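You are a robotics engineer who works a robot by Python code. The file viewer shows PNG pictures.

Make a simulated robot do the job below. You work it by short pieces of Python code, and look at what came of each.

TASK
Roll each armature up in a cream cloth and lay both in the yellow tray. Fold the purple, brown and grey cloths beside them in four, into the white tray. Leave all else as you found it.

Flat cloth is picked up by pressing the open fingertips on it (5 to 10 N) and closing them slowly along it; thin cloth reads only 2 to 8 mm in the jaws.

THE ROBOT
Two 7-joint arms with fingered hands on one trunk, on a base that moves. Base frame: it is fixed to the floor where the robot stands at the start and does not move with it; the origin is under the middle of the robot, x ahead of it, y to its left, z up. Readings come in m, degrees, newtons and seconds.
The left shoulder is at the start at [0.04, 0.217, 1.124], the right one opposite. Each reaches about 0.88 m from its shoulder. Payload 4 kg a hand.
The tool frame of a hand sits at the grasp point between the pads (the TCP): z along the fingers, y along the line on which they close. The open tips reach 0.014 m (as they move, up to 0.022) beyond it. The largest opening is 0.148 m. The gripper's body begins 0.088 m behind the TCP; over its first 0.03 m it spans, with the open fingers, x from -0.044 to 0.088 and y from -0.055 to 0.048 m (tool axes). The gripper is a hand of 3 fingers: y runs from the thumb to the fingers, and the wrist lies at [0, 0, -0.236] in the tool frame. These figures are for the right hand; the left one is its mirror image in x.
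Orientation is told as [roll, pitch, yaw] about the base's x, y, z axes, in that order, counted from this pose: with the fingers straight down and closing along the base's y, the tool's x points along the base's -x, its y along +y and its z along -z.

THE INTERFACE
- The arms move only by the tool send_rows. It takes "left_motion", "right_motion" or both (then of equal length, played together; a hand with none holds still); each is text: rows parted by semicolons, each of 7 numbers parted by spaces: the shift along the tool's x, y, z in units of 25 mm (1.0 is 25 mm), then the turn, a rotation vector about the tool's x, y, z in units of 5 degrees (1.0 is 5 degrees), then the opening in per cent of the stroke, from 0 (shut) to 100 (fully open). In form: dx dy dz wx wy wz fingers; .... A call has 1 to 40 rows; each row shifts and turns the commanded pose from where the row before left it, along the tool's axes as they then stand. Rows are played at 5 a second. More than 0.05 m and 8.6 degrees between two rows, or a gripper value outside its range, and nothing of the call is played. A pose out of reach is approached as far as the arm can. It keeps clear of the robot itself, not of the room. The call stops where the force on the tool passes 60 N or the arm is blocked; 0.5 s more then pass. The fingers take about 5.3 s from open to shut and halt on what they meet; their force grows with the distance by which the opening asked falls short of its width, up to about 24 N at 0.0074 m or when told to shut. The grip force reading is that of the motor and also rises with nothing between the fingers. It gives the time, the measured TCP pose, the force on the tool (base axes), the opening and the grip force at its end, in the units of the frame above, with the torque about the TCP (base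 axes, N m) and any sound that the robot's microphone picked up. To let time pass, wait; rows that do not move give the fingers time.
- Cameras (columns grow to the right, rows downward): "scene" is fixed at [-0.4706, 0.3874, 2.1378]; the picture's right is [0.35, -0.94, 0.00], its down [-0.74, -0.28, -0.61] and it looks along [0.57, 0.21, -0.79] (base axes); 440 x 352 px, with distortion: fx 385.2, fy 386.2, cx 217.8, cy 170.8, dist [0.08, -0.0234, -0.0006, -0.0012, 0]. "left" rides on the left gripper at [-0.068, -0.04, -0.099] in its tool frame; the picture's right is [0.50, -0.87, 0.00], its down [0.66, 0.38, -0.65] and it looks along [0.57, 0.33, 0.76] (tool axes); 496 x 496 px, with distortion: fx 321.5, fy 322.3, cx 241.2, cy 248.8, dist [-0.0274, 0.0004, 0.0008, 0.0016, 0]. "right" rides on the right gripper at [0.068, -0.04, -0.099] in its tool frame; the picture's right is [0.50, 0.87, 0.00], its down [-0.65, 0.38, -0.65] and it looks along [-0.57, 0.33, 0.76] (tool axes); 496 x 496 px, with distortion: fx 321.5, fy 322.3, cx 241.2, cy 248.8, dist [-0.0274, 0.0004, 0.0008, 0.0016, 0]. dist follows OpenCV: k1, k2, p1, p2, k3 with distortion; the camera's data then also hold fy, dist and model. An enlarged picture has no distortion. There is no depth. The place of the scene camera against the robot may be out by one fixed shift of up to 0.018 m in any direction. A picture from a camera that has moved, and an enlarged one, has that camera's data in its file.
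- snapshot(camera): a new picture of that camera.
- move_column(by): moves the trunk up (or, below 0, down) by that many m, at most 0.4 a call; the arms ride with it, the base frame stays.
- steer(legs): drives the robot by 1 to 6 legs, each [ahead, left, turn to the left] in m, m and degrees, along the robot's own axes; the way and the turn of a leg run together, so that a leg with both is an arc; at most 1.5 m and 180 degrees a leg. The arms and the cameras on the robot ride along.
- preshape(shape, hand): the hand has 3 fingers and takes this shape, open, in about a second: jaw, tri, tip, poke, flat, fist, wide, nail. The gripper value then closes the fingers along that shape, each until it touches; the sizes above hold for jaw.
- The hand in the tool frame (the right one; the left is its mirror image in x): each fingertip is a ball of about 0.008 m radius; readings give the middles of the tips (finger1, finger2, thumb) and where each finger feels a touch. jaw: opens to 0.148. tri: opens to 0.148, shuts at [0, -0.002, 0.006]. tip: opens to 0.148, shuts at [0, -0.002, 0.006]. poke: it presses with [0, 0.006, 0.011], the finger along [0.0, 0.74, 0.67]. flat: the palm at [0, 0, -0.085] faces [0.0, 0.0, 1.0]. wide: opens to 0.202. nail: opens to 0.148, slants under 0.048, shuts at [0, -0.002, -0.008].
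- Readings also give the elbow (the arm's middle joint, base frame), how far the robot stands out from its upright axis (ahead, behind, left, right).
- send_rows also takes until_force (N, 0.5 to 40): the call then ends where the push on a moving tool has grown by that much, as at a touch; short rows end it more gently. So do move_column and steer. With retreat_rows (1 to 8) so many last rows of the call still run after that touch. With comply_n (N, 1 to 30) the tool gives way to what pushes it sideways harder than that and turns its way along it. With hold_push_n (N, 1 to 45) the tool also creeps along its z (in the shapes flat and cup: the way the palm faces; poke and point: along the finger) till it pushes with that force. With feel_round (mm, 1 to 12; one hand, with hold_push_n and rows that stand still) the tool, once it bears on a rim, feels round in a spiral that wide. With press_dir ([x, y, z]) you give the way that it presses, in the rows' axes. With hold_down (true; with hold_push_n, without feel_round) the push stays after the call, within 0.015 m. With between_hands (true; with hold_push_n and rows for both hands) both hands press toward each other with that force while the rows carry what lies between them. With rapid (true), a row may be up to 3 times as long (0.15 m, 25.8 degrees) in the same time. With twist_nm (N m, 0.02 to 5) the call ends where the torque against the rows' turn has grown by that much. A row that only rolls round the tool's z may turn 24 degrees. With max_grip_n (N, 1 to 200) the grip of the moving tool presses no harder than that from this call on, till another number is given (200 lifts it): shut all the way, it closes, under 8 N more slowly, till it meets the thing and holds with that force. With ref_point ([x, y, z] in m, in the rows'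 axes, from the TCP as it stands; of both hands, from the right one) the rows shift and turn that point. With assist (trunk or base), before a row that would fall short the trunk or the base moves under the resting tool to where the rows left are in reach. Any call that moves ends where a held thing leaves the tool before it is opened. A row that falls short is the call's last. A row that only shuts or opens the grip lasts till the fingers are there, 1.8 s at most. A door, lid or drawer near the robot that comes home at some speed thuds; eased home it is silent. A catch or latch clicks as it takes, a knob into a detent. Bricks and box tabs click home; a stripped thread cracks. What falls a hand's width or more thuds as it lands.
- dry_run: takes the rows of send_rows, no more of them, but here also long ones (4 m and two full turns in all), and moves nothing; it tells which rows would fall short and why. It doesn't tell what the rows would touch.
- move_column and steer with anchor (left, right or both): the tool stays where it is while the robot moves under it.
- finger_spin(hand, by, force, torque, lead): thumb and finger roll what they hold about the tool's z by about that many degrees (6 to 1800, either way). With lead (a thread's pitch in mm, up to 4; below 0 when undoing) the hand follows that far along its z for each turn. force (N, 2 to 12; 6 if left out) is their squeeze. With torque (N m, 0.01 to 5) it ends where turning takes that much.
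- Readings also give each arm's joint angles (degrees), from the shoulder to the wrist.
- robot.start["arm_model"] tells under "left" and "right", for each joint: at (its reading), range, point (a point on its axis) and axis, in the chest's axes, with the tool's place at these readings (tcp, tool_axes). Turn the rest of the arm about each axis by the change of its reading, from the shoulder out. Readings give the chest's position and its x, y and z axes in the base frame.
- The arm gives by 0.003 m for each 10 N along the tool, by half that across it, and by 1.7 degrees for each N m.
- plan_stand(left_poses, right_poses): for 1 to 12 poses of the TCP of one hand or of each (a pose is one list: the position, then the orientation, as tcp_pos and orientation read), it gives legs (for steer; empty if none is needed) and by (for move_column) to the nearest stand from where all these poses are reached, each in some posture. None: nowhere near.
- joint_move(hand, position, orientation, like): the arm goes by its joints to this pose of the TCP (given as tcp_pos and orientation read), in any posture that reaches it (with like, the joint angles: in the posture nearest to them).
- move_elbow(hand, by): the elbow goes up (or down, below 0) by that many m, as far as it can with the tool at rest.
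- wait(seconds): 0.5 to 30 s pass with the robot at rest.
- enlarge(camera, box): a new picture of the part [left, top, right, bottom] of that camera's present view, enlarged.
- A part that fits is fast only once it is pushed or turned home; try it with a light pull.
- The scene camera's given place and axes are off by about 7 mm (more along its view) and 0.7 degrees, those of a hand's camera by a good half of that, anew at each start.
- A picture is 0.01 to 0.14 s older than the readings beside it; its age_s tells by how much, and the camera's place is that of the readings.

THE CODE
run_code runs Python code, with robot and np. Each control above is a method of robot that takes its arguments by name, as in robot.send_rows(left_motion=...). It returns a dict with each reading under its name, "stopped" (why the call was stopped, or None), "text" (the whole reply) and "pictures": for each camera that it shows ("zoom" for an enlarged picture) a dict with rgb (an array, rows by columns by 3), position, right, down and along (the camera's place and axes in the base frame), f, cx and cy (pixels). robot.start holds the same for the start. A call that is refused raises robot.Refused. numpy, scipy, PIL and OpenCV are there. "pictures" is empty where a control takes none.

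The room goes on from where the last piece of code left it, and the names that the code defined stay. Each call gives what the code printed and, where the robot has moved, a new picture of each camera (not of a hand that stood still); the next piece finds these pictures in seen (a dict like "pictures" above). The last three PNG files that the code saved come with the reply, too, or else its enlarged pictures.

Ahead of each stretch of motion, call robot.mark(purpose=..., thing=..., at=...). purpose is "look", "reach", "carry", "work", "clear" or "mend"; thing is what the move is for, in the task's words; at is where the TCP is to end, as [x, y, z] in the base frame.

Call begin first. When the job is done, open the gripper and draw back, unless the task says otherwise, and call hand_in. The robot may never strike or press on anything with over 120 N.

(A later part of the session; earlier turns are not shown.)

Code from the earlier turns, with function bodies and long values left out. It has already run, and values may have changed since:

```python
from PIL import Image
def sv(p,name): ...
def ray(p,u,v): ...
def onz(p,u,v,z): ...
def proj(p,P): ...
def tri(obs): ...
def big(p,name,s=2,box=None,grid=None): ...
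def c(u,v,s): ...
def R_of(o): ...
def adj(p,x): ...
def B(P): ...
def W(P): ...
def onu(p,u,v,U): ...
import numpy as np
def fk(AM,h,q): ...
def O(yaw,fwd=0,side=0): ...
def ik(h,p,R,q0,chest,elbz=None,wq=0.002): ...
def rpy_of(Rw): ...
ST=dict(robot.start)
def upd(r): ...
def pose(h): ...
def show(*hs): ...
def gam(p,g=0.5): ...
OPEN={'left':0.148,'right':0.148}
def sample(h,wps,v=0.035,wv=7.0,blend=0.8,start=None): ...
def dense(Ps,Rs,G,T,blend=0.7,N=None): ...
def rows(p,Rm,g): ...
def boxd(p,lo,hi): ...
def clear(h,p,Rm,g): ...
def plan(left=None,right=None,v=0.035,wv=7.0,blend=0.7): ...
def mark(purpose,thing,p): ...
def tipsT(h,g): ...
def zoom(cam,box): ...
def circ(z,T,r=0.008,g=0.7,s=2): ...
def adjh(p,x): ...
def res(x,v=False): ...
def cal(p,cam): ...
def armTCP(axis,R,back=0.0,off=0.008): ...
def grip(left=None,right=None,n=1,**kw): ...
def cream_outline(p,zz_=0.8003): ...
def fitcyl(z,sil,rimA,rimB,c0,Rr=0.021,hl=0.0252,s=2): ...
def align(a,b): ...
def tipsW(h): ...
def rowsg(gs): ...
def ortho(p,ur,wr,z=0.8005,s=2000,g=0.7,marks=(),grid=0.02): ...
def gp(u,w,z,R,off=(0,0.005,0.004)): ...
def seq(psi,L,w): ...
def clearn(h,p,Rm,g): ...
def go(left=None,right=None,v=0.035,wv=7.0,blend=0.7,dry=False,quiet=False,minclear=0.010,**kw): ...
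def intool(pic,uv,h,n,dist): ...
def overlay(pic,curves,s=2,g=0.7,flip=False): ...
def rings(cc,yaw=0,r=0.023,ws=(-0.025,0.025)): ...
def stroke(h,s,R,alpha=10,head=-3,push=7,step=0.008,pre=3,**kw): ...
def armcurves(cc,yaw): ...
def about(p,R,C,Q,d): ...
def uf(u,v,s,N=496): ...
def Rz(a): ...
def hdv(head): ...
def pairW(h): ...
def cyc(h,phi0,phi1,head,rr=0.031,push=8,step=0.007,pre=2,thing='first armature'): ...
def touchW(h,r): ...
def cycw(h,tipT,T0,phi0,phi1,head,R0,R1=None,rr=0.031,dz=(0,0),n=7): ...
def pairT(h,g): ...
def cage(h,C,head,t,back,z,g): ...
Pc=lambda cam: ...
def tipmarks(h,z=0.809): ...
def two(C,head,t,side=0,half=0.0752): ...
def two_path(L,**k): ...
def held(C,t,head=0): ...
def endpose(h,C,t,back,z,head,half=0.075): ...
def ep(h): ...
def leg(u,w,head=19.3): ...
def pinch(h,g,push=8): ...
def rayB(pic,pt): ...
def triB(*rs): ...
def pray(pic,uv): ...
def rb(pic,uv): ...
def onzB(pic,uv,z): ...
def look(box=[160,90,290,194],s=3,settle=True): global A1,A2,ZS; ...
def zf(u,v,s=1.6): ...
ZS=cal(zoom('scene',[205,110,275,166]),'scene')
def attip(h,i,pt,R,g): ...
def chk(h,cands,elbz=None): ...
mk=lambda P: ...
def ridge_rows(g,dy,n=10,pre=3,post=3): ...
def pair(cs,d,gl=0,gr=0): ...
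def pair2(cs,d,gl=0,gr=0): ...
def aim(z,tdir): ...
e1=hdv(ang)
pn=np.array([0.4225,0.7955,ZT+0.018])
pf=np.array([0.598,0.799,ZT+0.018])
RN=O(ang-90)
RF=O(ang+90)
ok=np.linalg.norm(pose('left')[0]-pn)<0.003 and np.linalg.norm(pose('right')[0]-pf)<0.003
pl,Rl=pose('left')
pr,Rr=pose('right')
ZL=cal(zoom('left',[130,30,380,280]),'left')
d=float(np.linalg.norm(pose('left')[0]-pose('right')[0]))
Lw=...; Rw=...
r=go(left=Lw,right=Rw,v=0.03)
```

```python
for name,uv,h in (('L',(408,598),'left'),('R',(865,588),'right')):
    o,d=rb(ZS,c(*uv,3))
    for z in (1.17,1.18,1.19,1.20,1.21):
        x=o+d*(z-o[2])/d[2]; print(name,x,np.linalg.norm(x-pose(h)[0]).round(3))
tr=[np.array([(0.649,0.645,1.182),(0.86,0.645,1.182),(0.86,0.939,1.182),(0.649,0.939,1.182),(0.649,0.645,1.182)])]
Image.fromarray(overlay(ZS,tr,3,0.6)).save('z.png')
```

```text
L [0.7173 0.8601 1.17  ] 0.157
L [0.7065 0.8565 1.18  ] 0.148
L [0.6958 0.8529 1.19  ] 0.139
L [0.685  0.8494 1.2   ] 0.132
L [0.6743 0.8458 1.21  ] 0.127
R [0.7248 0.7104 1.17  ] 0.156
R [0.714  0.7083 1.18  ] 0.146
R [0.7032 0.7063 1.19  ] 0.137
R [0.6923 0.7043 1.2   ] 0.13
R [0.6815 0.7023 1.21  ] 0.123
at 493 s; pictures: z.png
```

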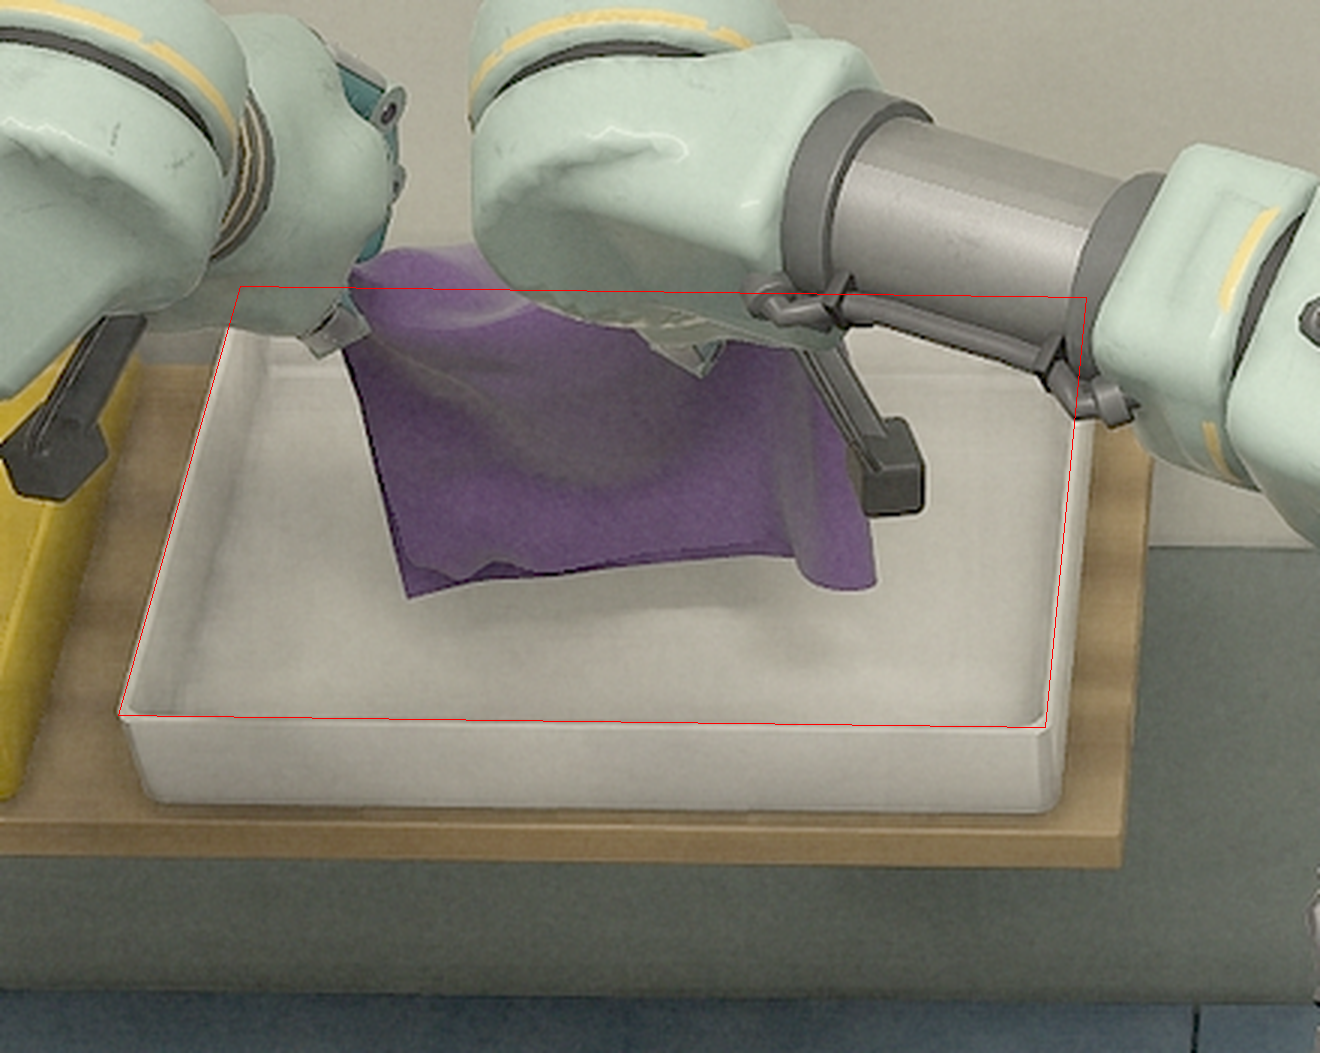

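```python
Lw,Rw=pair([(0.76,0.792,1.30,-90,50),(0.815,0.792,1.290,-90,52),(0.80,0.792,1.279,-90,52),(0.765,0.792,1.272,-90,50),(0.735,0.792,1.25,-90,42),(0.716,0.792,1.212,-90,28),(0.71,0.792,1.178,-90,15)],0.143)
D=go(left=Lw,right=Rw,dry=True,v=0.014,blend=0.5)
mark('carry','purple cloth',(0.71,0.792,1.178))
r=go(left=Lw,right=Rw,v=0.014,blend=0.5); show(); print(ST['left_fingertips'],ST['right_fingertips'],[k for k in r if 'reach' in k])
look([85,50,205,146],settle=False)
```

```text
left 22 rows shelf 0.051 body-table 0.435 tips-table 0.363
right 22 rows shelf 0.051 body-table 0.435 tips-table 0.363
every row is in reach
left fingertips at the last pose, as now bent (base frame): [[0.376, 1.055, 1.174], [0.378, 1.034, 1.178], [0.388, 1.041, 1.176]]
right fingertips at the last pose, as now bent (base frame): [[0.42, 0.92, 1.17], [0.441, 0.926, 1.176], [0.433, 0.915, 1.173]]
left 22 rows shelf 0.051 body-table 0.435 tips-table 0.363
right 22 rows shelf 0.051 body-table 0.435 tips-table 0.363
t 500.5 stopped None base [0.0371 0.793 ] 19.3 chest z 1.313
left [0.7112 0.8628 1.1777] rpy [  0.2  15.  179.8] F [1.4 0.1 0.9] w 0.0 g 24.0 q [  85.    6.  -54.   58.  102. -132.   -1.] elb [0.44 1.02 1.3 ]
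right [0.7103 0.7214 1.1783] rpy [  0.3 -15.1   0. ] F [-0.3 -0.2 -0.3] w 0.0 g 24.3 q [ 106.   11. -104.   59.  126.  -93.  -14.] elb [0.43 0.54 1.41]
[[-0.0063, -0.0092, 0.0009], [-0.0109, 0.0117, -0.0031], [0.0, 0.0089, 0.0016]] [[0.011, 0.0071, 0.006], [-0.0109, 0.0073, 0.0059], [0.0001, -0.0015, 0.0054]] []
at 501 s; pictures: scene, right, left, a.png, z.png
```

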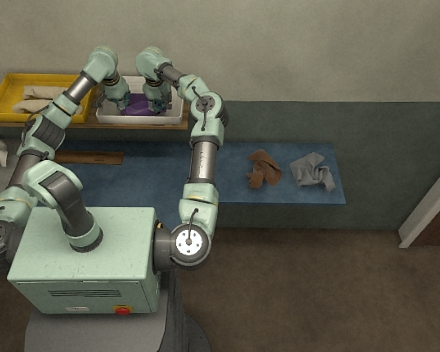

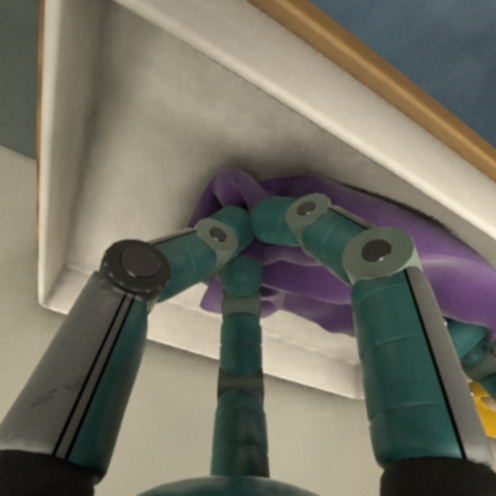

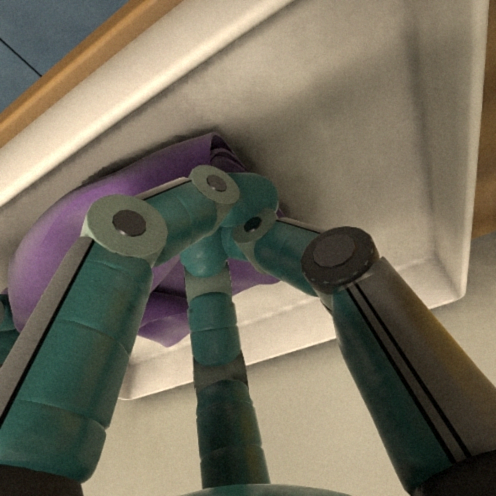

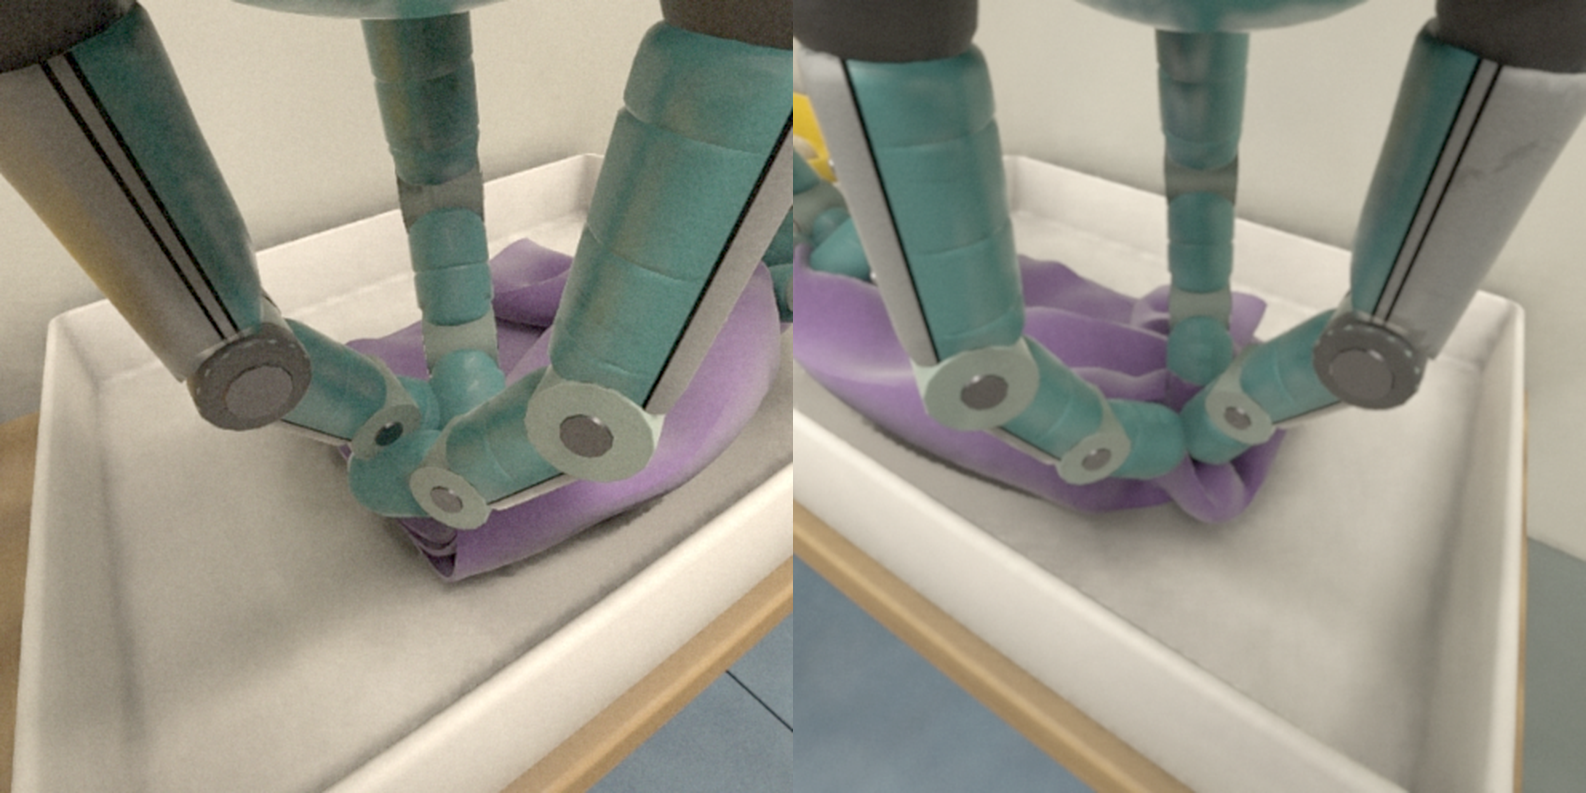

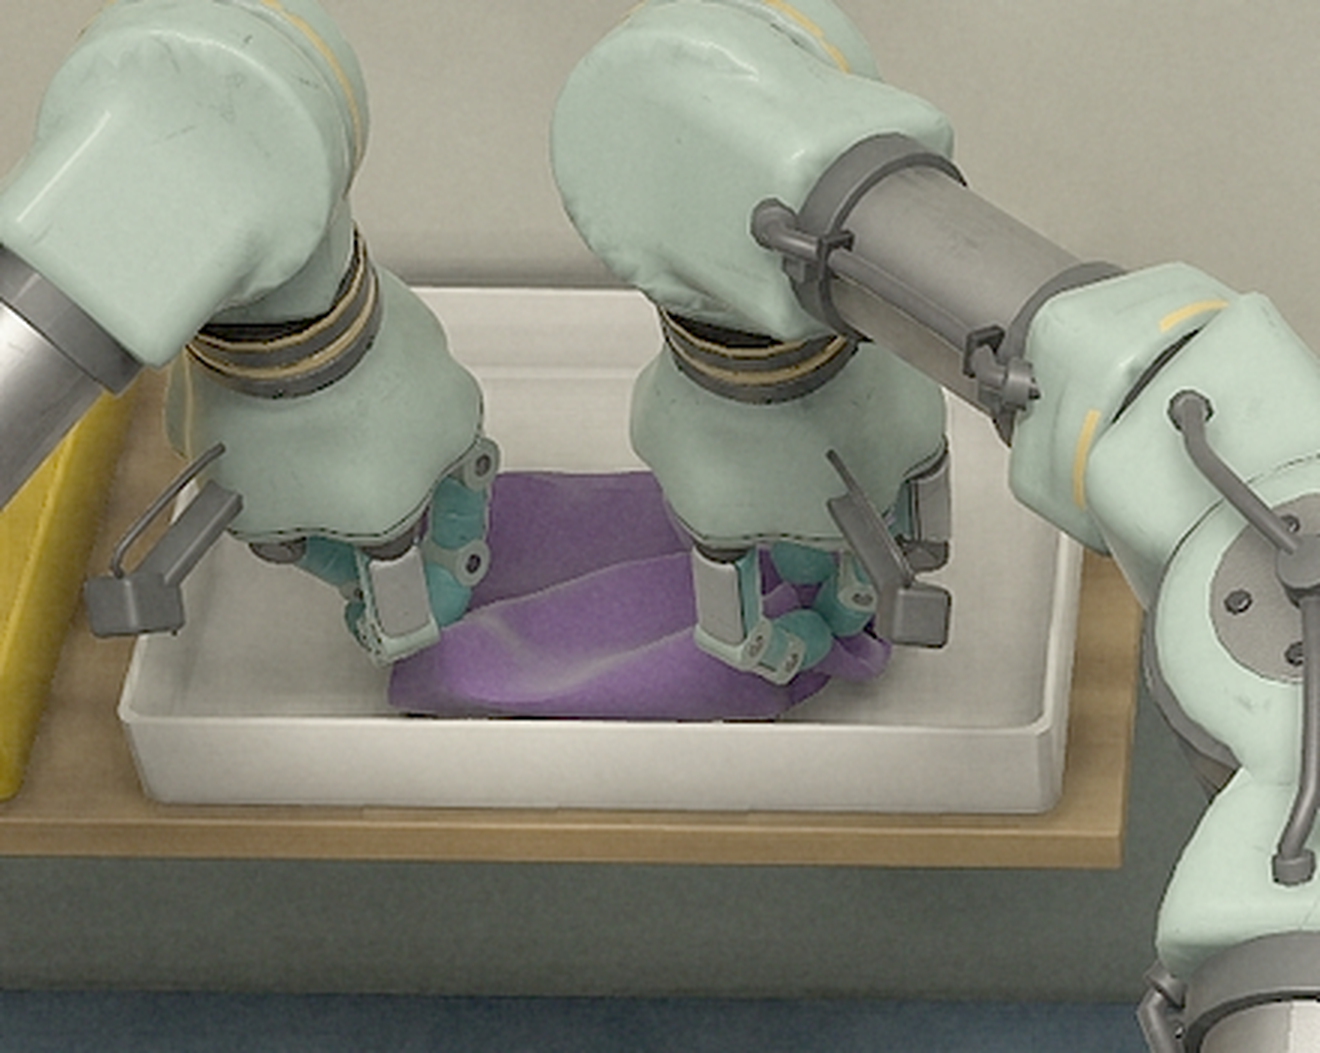

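```python
Lw,Rw=pair([(0.70,0.792,1.198,-90,14),(0.674,0.792,1.200,-90,12)],0.144)
mark('carry','purple cloth',(0.674,0.792,1.2))
r=go(left=Lw,right=Rw,v=0.012,blend=0.5); show(); print(ST['left_fingertips'],ST['right_fingertips'],[k for k in r if 'reach' in k])
look([85,50,205,146],settle=False)
```

```text
left 6 rows shelf 0.051 body-table 0.434 tips-table 0.363
right 6 rows shelf 0.051 body-table 0.435 tips-table 0.363
t 503.8 stopped None base [0.0372 0.793 ] 19.3 chest z 1.3137
left [0.673  0.8643 1.1995] rpy [   0.1   12.  -179.8] F [1.5 0.  0.4] w 0.0 g 23.5 q [  88.    9.  -58.   66.  118. -141.   13.] elb [0.44 1.04 1.31]
right [0.6735 0.7201 1.1996] rpy [ -0.3 -12.1   0.2] F [-0.  -0.4 -0.9] w 0.0 g 24.2 q [ 110.   13. -106.   67.  132.  -96.   -9.] elb [0.42 0.52 1.43]
[[-0.0063, -0.0092, 0.0009], [-0.0109, 0.0117, -0.0031], [0.0, 0.0089, 0.0016]] [[0.011, 0.0071, 0.006], [-0.0109, 0.0073, 0.0059], [0.0001, -0.0015, 0.0054]] []
at 504 s; pictures: scene, right, left, a.png, z.png
```

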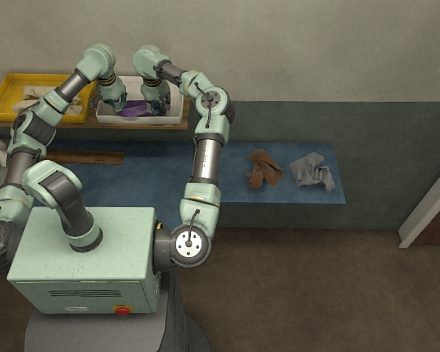

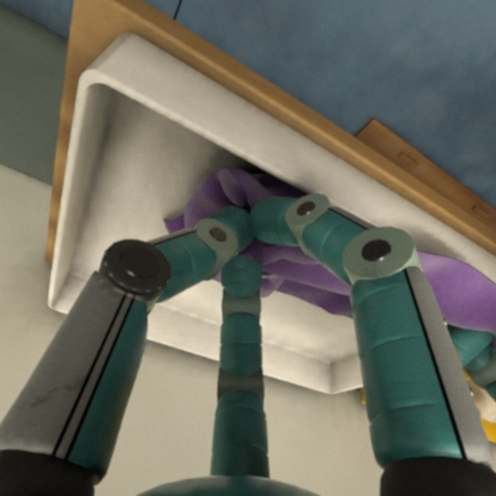

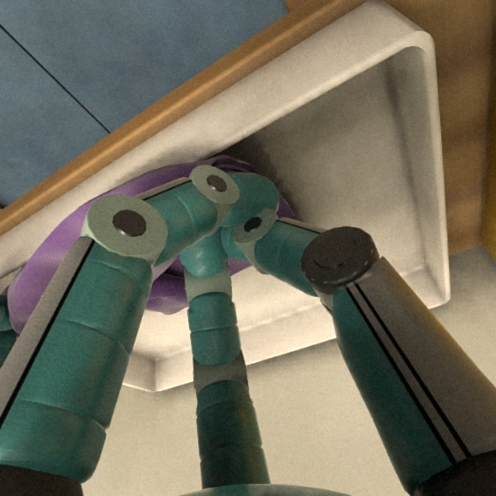

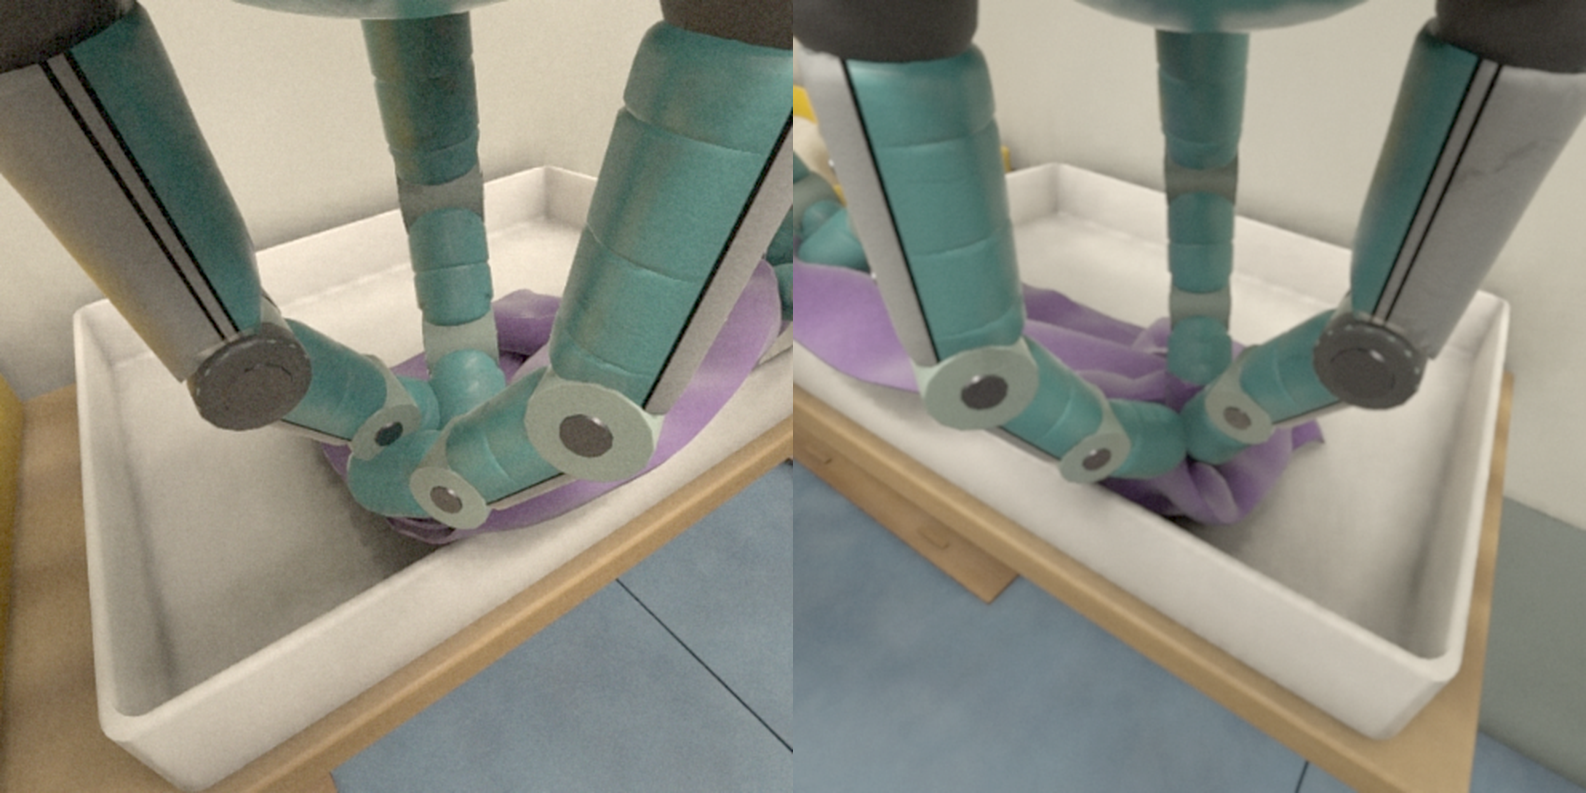

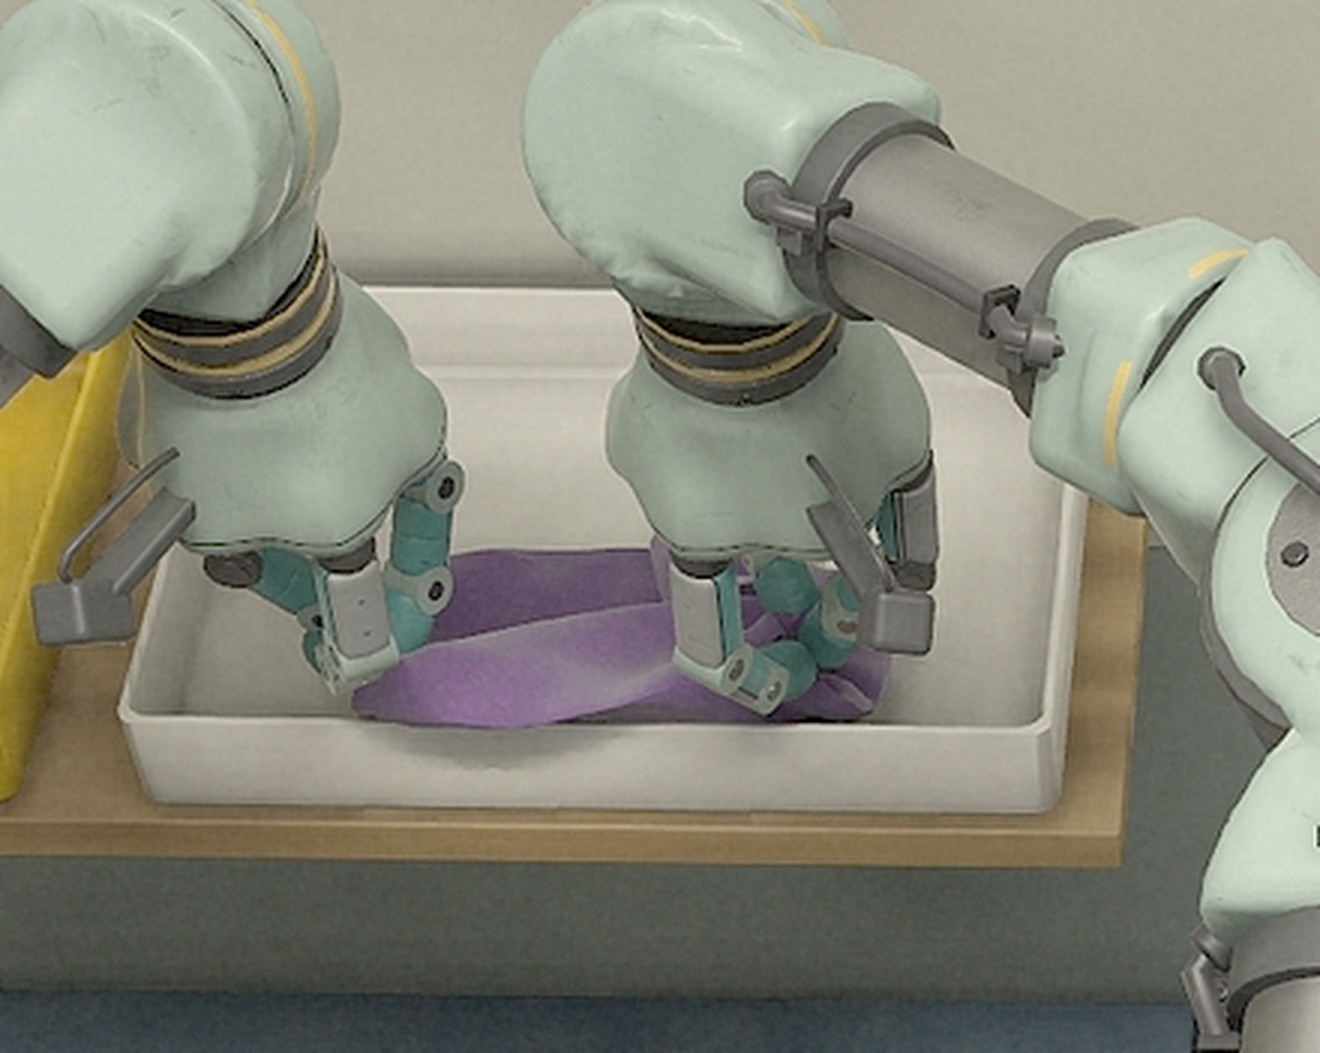

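```python
Lw,Rw=pair([(0.685,0.792,1.222,-90,35),(0.705,0.792,1.218,-90,52),(0.724,0.792,1.203,-90,52)],0.144)
D=go(left=Lw,right=Rw,dry=True,v=0.012,blend=0.5)
mark('carry','purple cloth',(0.724,0.792,1.2))
r=go(left=Lw,right=Rw,v=0.012,wv=6,blend=0.5); show(); print(ST['left_fingertips'],ST['right_fingertips'],[k for k in r if 'reach' in k])
look([85,50,205,146],settle=False)
```

```text
left 10 rows shelf 0.034 body-table 0.393 tips-table 0.385
right 10 rows shelf 0.034 body-table 0.393 tips-table 0.385
every row is in reach
left fingertips at the last pose, as now bent (base frame): [[0.392, 1.062, 1.198], [0.393, 1.04, 1.197], [0.401, 1.046, 1.203]]
right fingertips at the last pose, as now bent (base frame): [[0.441, 0.925, 1.191], [0.454, 0.929, 1.208], [0.45, 0.918, 1.2]]
left 11 rows shelf 0.034 body-table 0.393 tips-table 0.385
right 11 rows shelf 0.034 body-table 0.393 tips-table 0.385
t 508.8 stopped None base [0.0372 0.793 ] 19.3 chest z 1.3136
left [0.724  0.8643 1.204 ] rpy [ -0.4  52.1 179.9] F [3.1 1.  0.9] w 0.0 g 24.1 q [  72.   15.  -55.   96.   64. -116.    3.] elb [0.42 1.08 1.22]
right [0.7232 0.7194 1.2029] rpy [  0.6 -51.8  -0.4] F [-0.4  0.4 -2.5] w 0.0 g 24.6 q [ 108.   21. -110.   97.   73.  -78.   22.] elb [0.41 0.47 1.42]
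[[-0.0063, -0.0092, 0.0009], [-0.0105, 0.0108, -0.0036], [0.0, 0.0089, 0.0016]] [[0.011, 0.0071, 0.006], [-0.0097, 0.0066, 0.0047], [0.0, -0.0014, 0.0056]] []
at 509 s; pictures: scene, right, left, a.png, z.png
```

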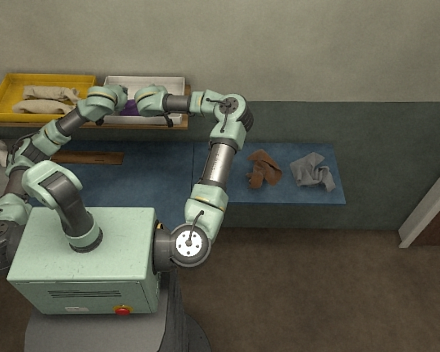

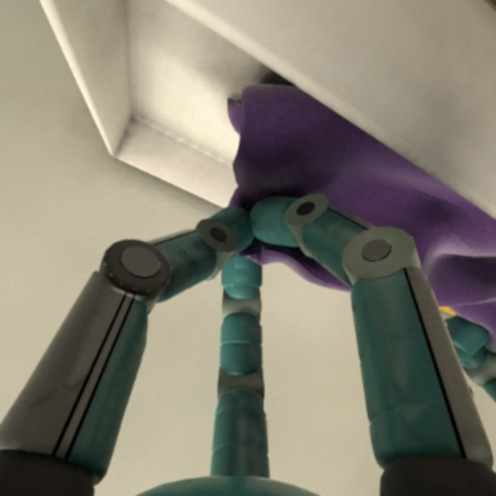

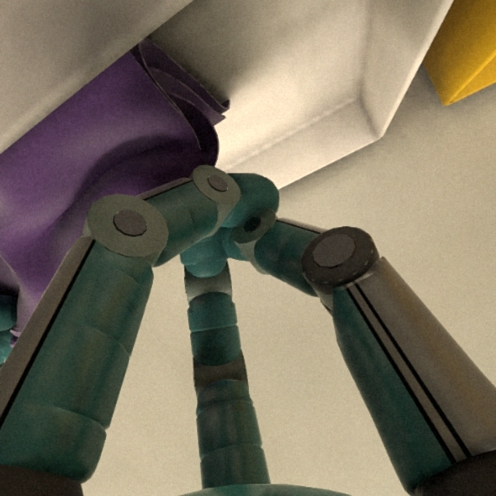

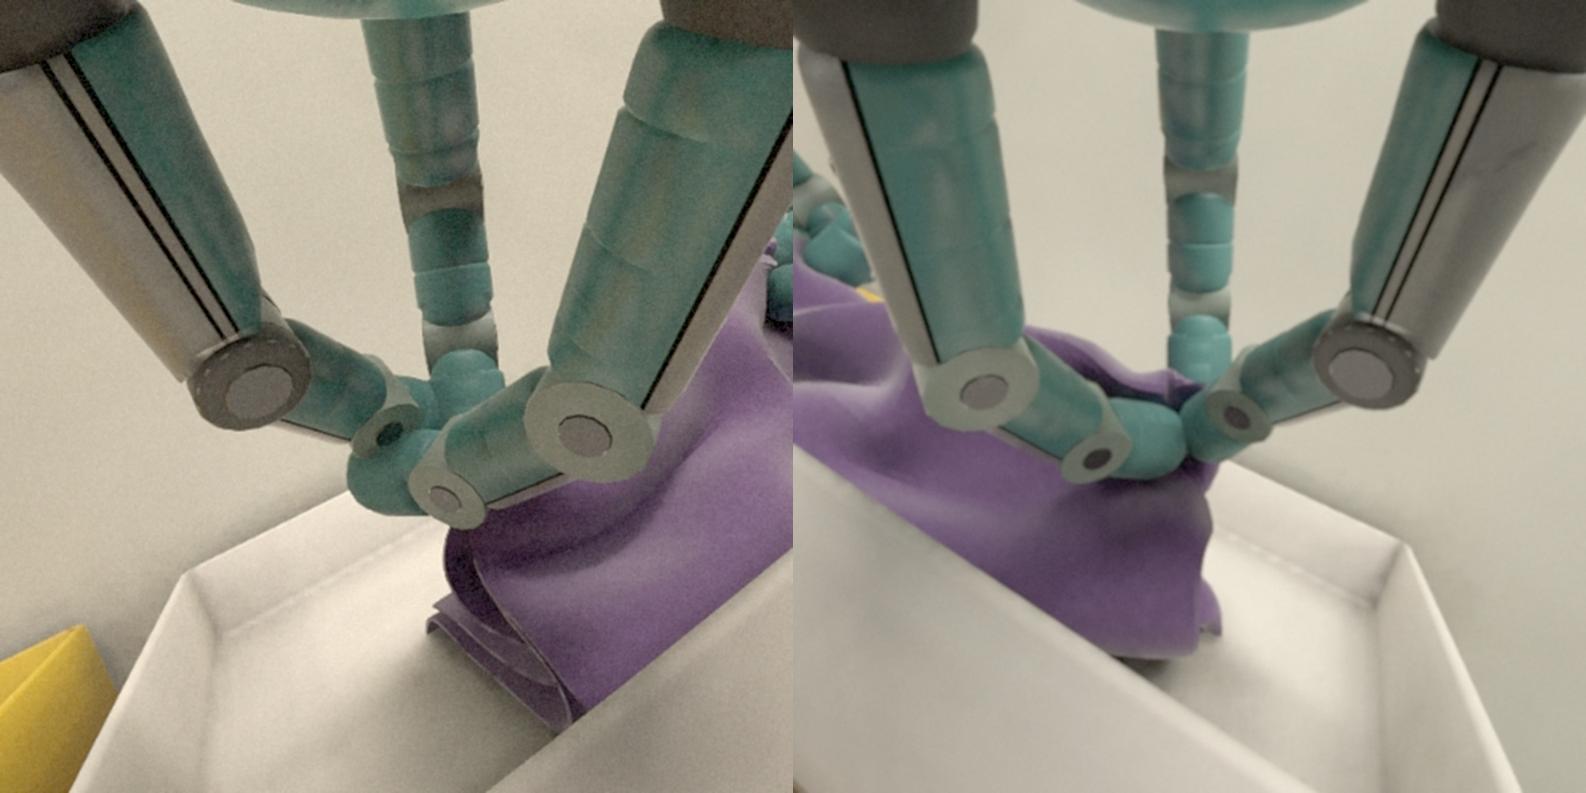

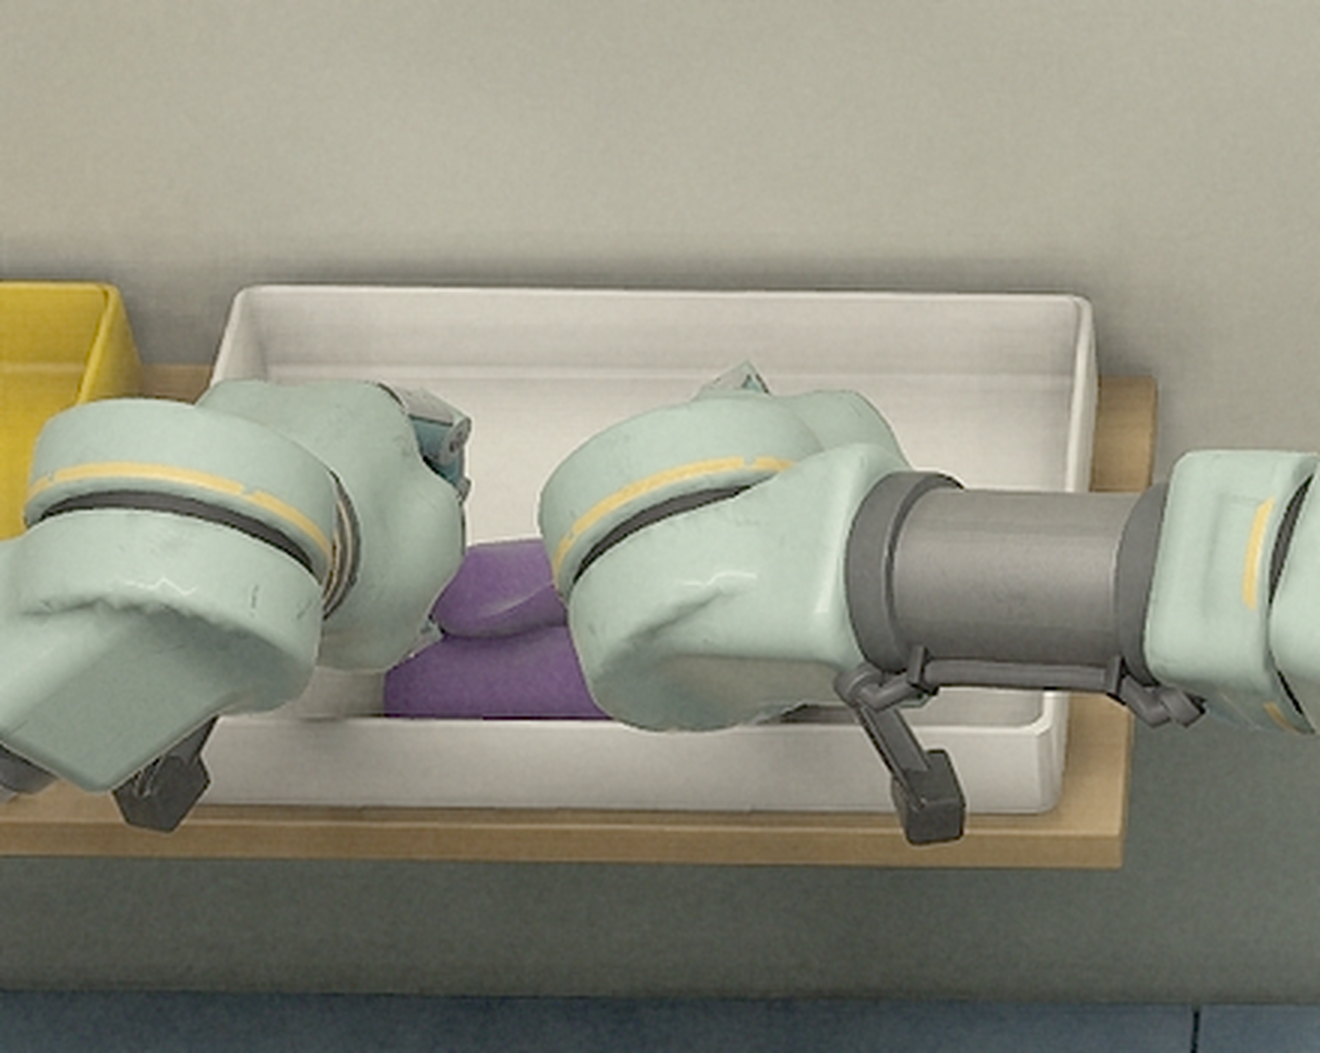

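```python
Lw,Rw=pair([(0.735,0.792,1.26,-90,58),(0.77,0.792,1.303,-90,64),(0.828,0.792,1.297,-90,66)],0.144)
D=go(left=Lw,right=Rw,dry=True,v=0.016,blend=0.6)
mark('mend','purple cloth',(0.828,0.792,1.297))
r=go(left=Lw,right=Rw,v=0.016,wv=6,blend=0.6); show(); print(ST['left_fingertips'],ST['right_fingertips'],[k for k in r if 'reach' in k])
look([85,50,205,146],settle=False)
```

```text
left 13 rows shelf 0.034 body-table 0.394 tips-table 0.387
right 13 rows shelf 0.034 body-table 0.393 tips-table 0.386
every row is in reach
left fingertips at the last pose, as now bent (base frame): [[0.491, 1.097, 1.291], [0.493, 1.076, 1.288], [0.5, 1.081, 1.296]]
right fingertips at the last pose, as now bent (base frame): [[0.542, 0.961, 1.285], [0.549, 0.963, 1.305], [0.549, 0.954, 1.295]]
left 13 rows shelf 0.034 body-table 0.394 tips-table 0.387
right 13 rows shelf 0.034 body-table 0.393 tips-table 0.386
t 514.2 stopped None base [0.0371 0.793 ] 19.3 chest z 1.3129
left [0.8284 0.864  1.2964] rpy [   0.1   65.9 -179.9] F [4.  1.9 0. ] w 0.0 g 23.8 q [ 82.  11. -57.  73.  45. -87. -15.] elb [0.44 1.05 1.28]
right [0.8282 0.7207 1.2976] rpy [ -0.6 -66.1   0.3] F [ 0.   0.3 -3.3] w 0.0 g 24.0 q [ 108.   15. -107.   73.   62.  -66.    9.] elb [0.42 0.51 1.42]
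[[-0.0063, -0.0092, 0.0009], [-0.0105, 0.0108, -0.0036], [0.0, 0.0089, 0.0016]] [[0.011, 0.0071, 0.006], [-0.0097, 0.0066, 0.0047], [0.0, -0.0014, 0.0056]] []
at 515 s; pictures: scene, right, left, a.png, z.png
```

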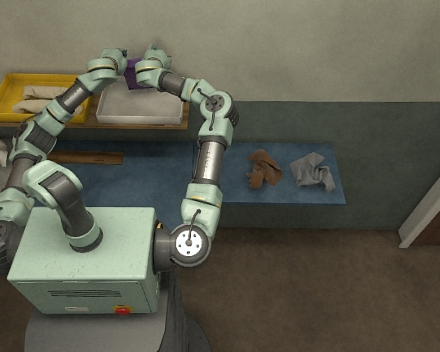

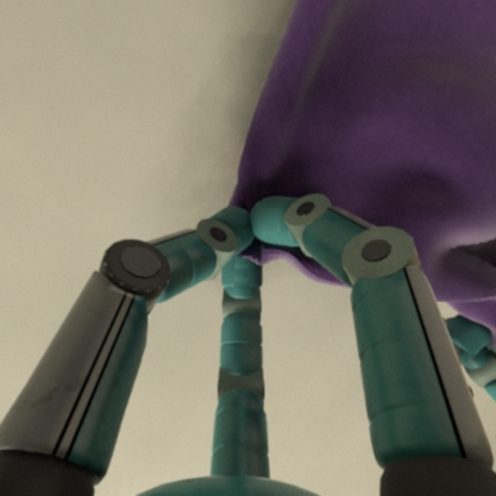

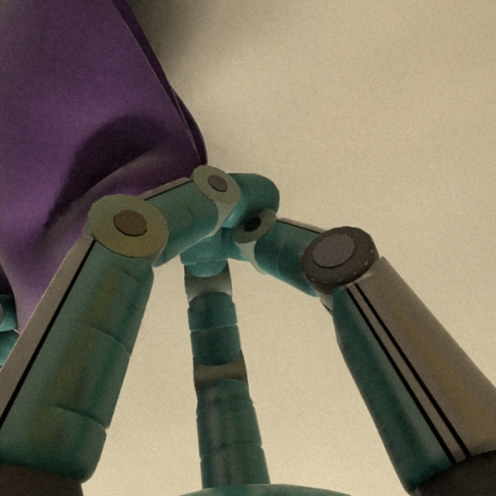

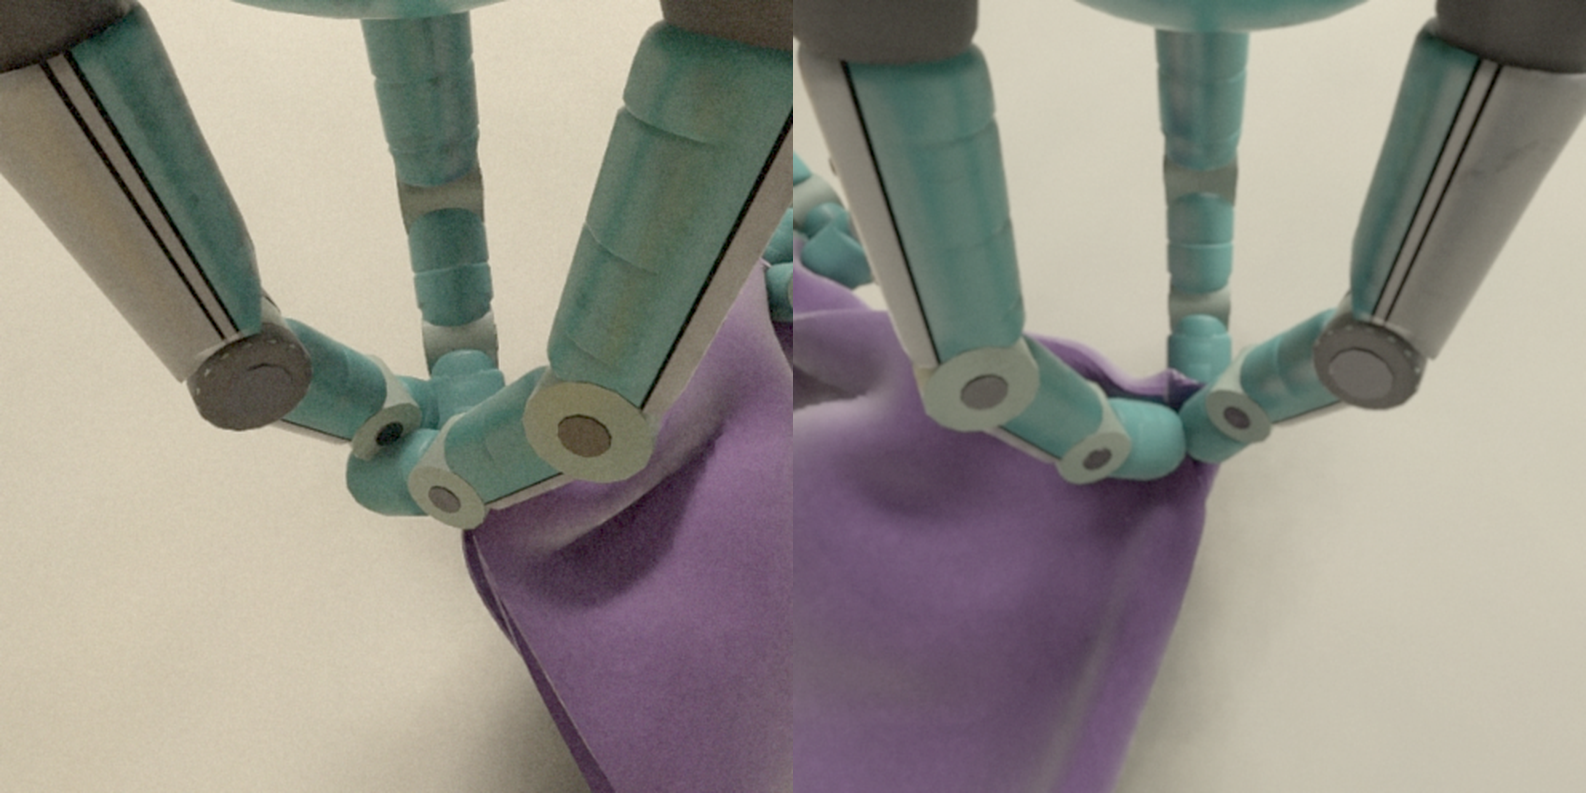

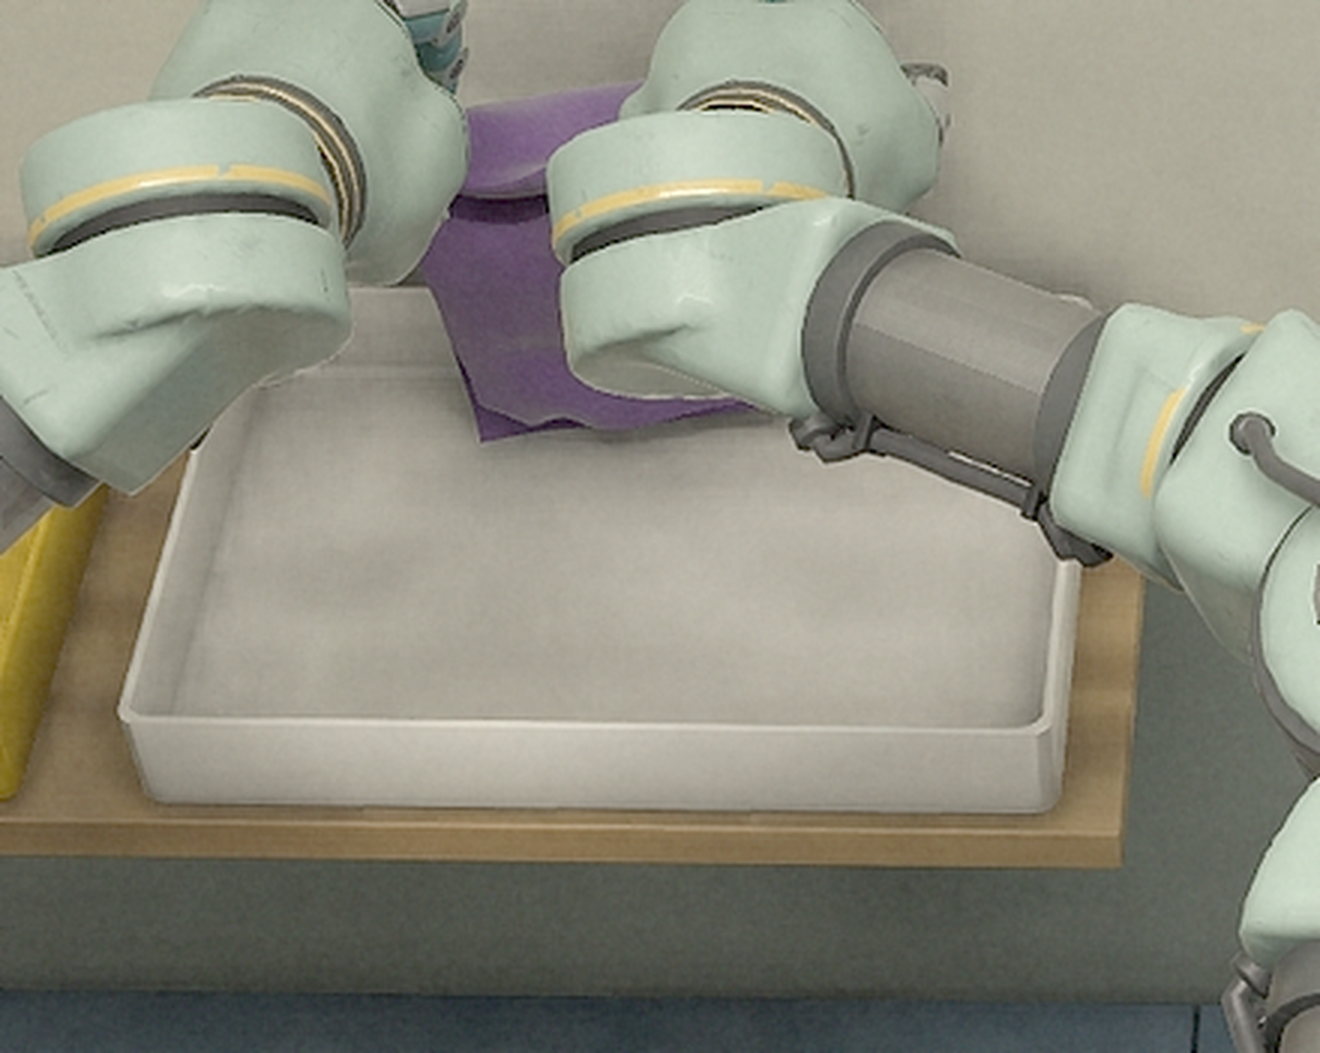

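```python
Lw,Rw=pair([(0.826,0.792,1.284,-90,66),(0.785,0.792,1.276,-90,66),(0.745,0.792,1.258,-90,66),(0.712,0.792,1.234,-90,66),(0.692,0.792,1.217,-90,64)],0.144)
D=go(left=Lw,right=Rw,dry=True,v=0.012,blend=0.5)
mark('carry','purple cloth',(0.692,0.792,1.217))
r=go(left=Lw,right=Rw,v=0.012,wv=6,blend=0.5); show(); print(ST['left_fingertips'],ST['right_fingertips'],[k for k in r if 'reach' in k])
look([85,50,205,146],settle=False)
```

```text
left 16 rows shelf 0.037 body-table 0.381 tips-table 0.401
right 16 rows shelf 0.037 body-table 0.381 tips-table 0.401
every row is in reach
left fingertips at the last pose, as now bent (base frame): [[0.362, 1.052, 1.211], [0.363, 1.031, 1.209], [0.371, 1.036, 1.217]]
right fingertips at the last pose, as now bent (base frame): [[0.413, 0.915, 1.205], [0.421, 0.917, 1.224], [0.42, 0.908, 1.215]]
left 16 rows shelf 0.037 body-table 0.381 tips-table 0.401
right 16 rows shelf 0.037 body-table 0.381 tips-table 0.401
t 521.1 stopped None base [0.0371 0.793 ] 19.3 chest z 1.3135
left [0.6912 0.864  1.217 ] rpy [   0.5   64.2 -179.7] F [4.2 1.8 0. ] w 0.0 g 23.7 q [  65.   17.  -55.  110.   50. -118.    7.] elb [0.4  1.1  1.18]
right [0.6918 0.7198 1.2177] rpy [ -0.4 -63.9   0.6] F [ 0.6  0.1 -3. ] w 0.0 g 24.6 q [ 107.   23. -111.  110.   60.  -91.   40.] elb [0.41 0.46 1.4 ]
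[[-0.0063, -0.0092, 0.0009], [-0.0105, 0.0108, -0.0036], [0.0, 0.0089, 0.0016]] [[0.011, 0.0071, 0.006], [-0.0097, 0.0066, 0.0047], [0.0, -0.0014, 0.0056]] []
at 521 s; pictures: scene, right, left, a.png, z.png
```

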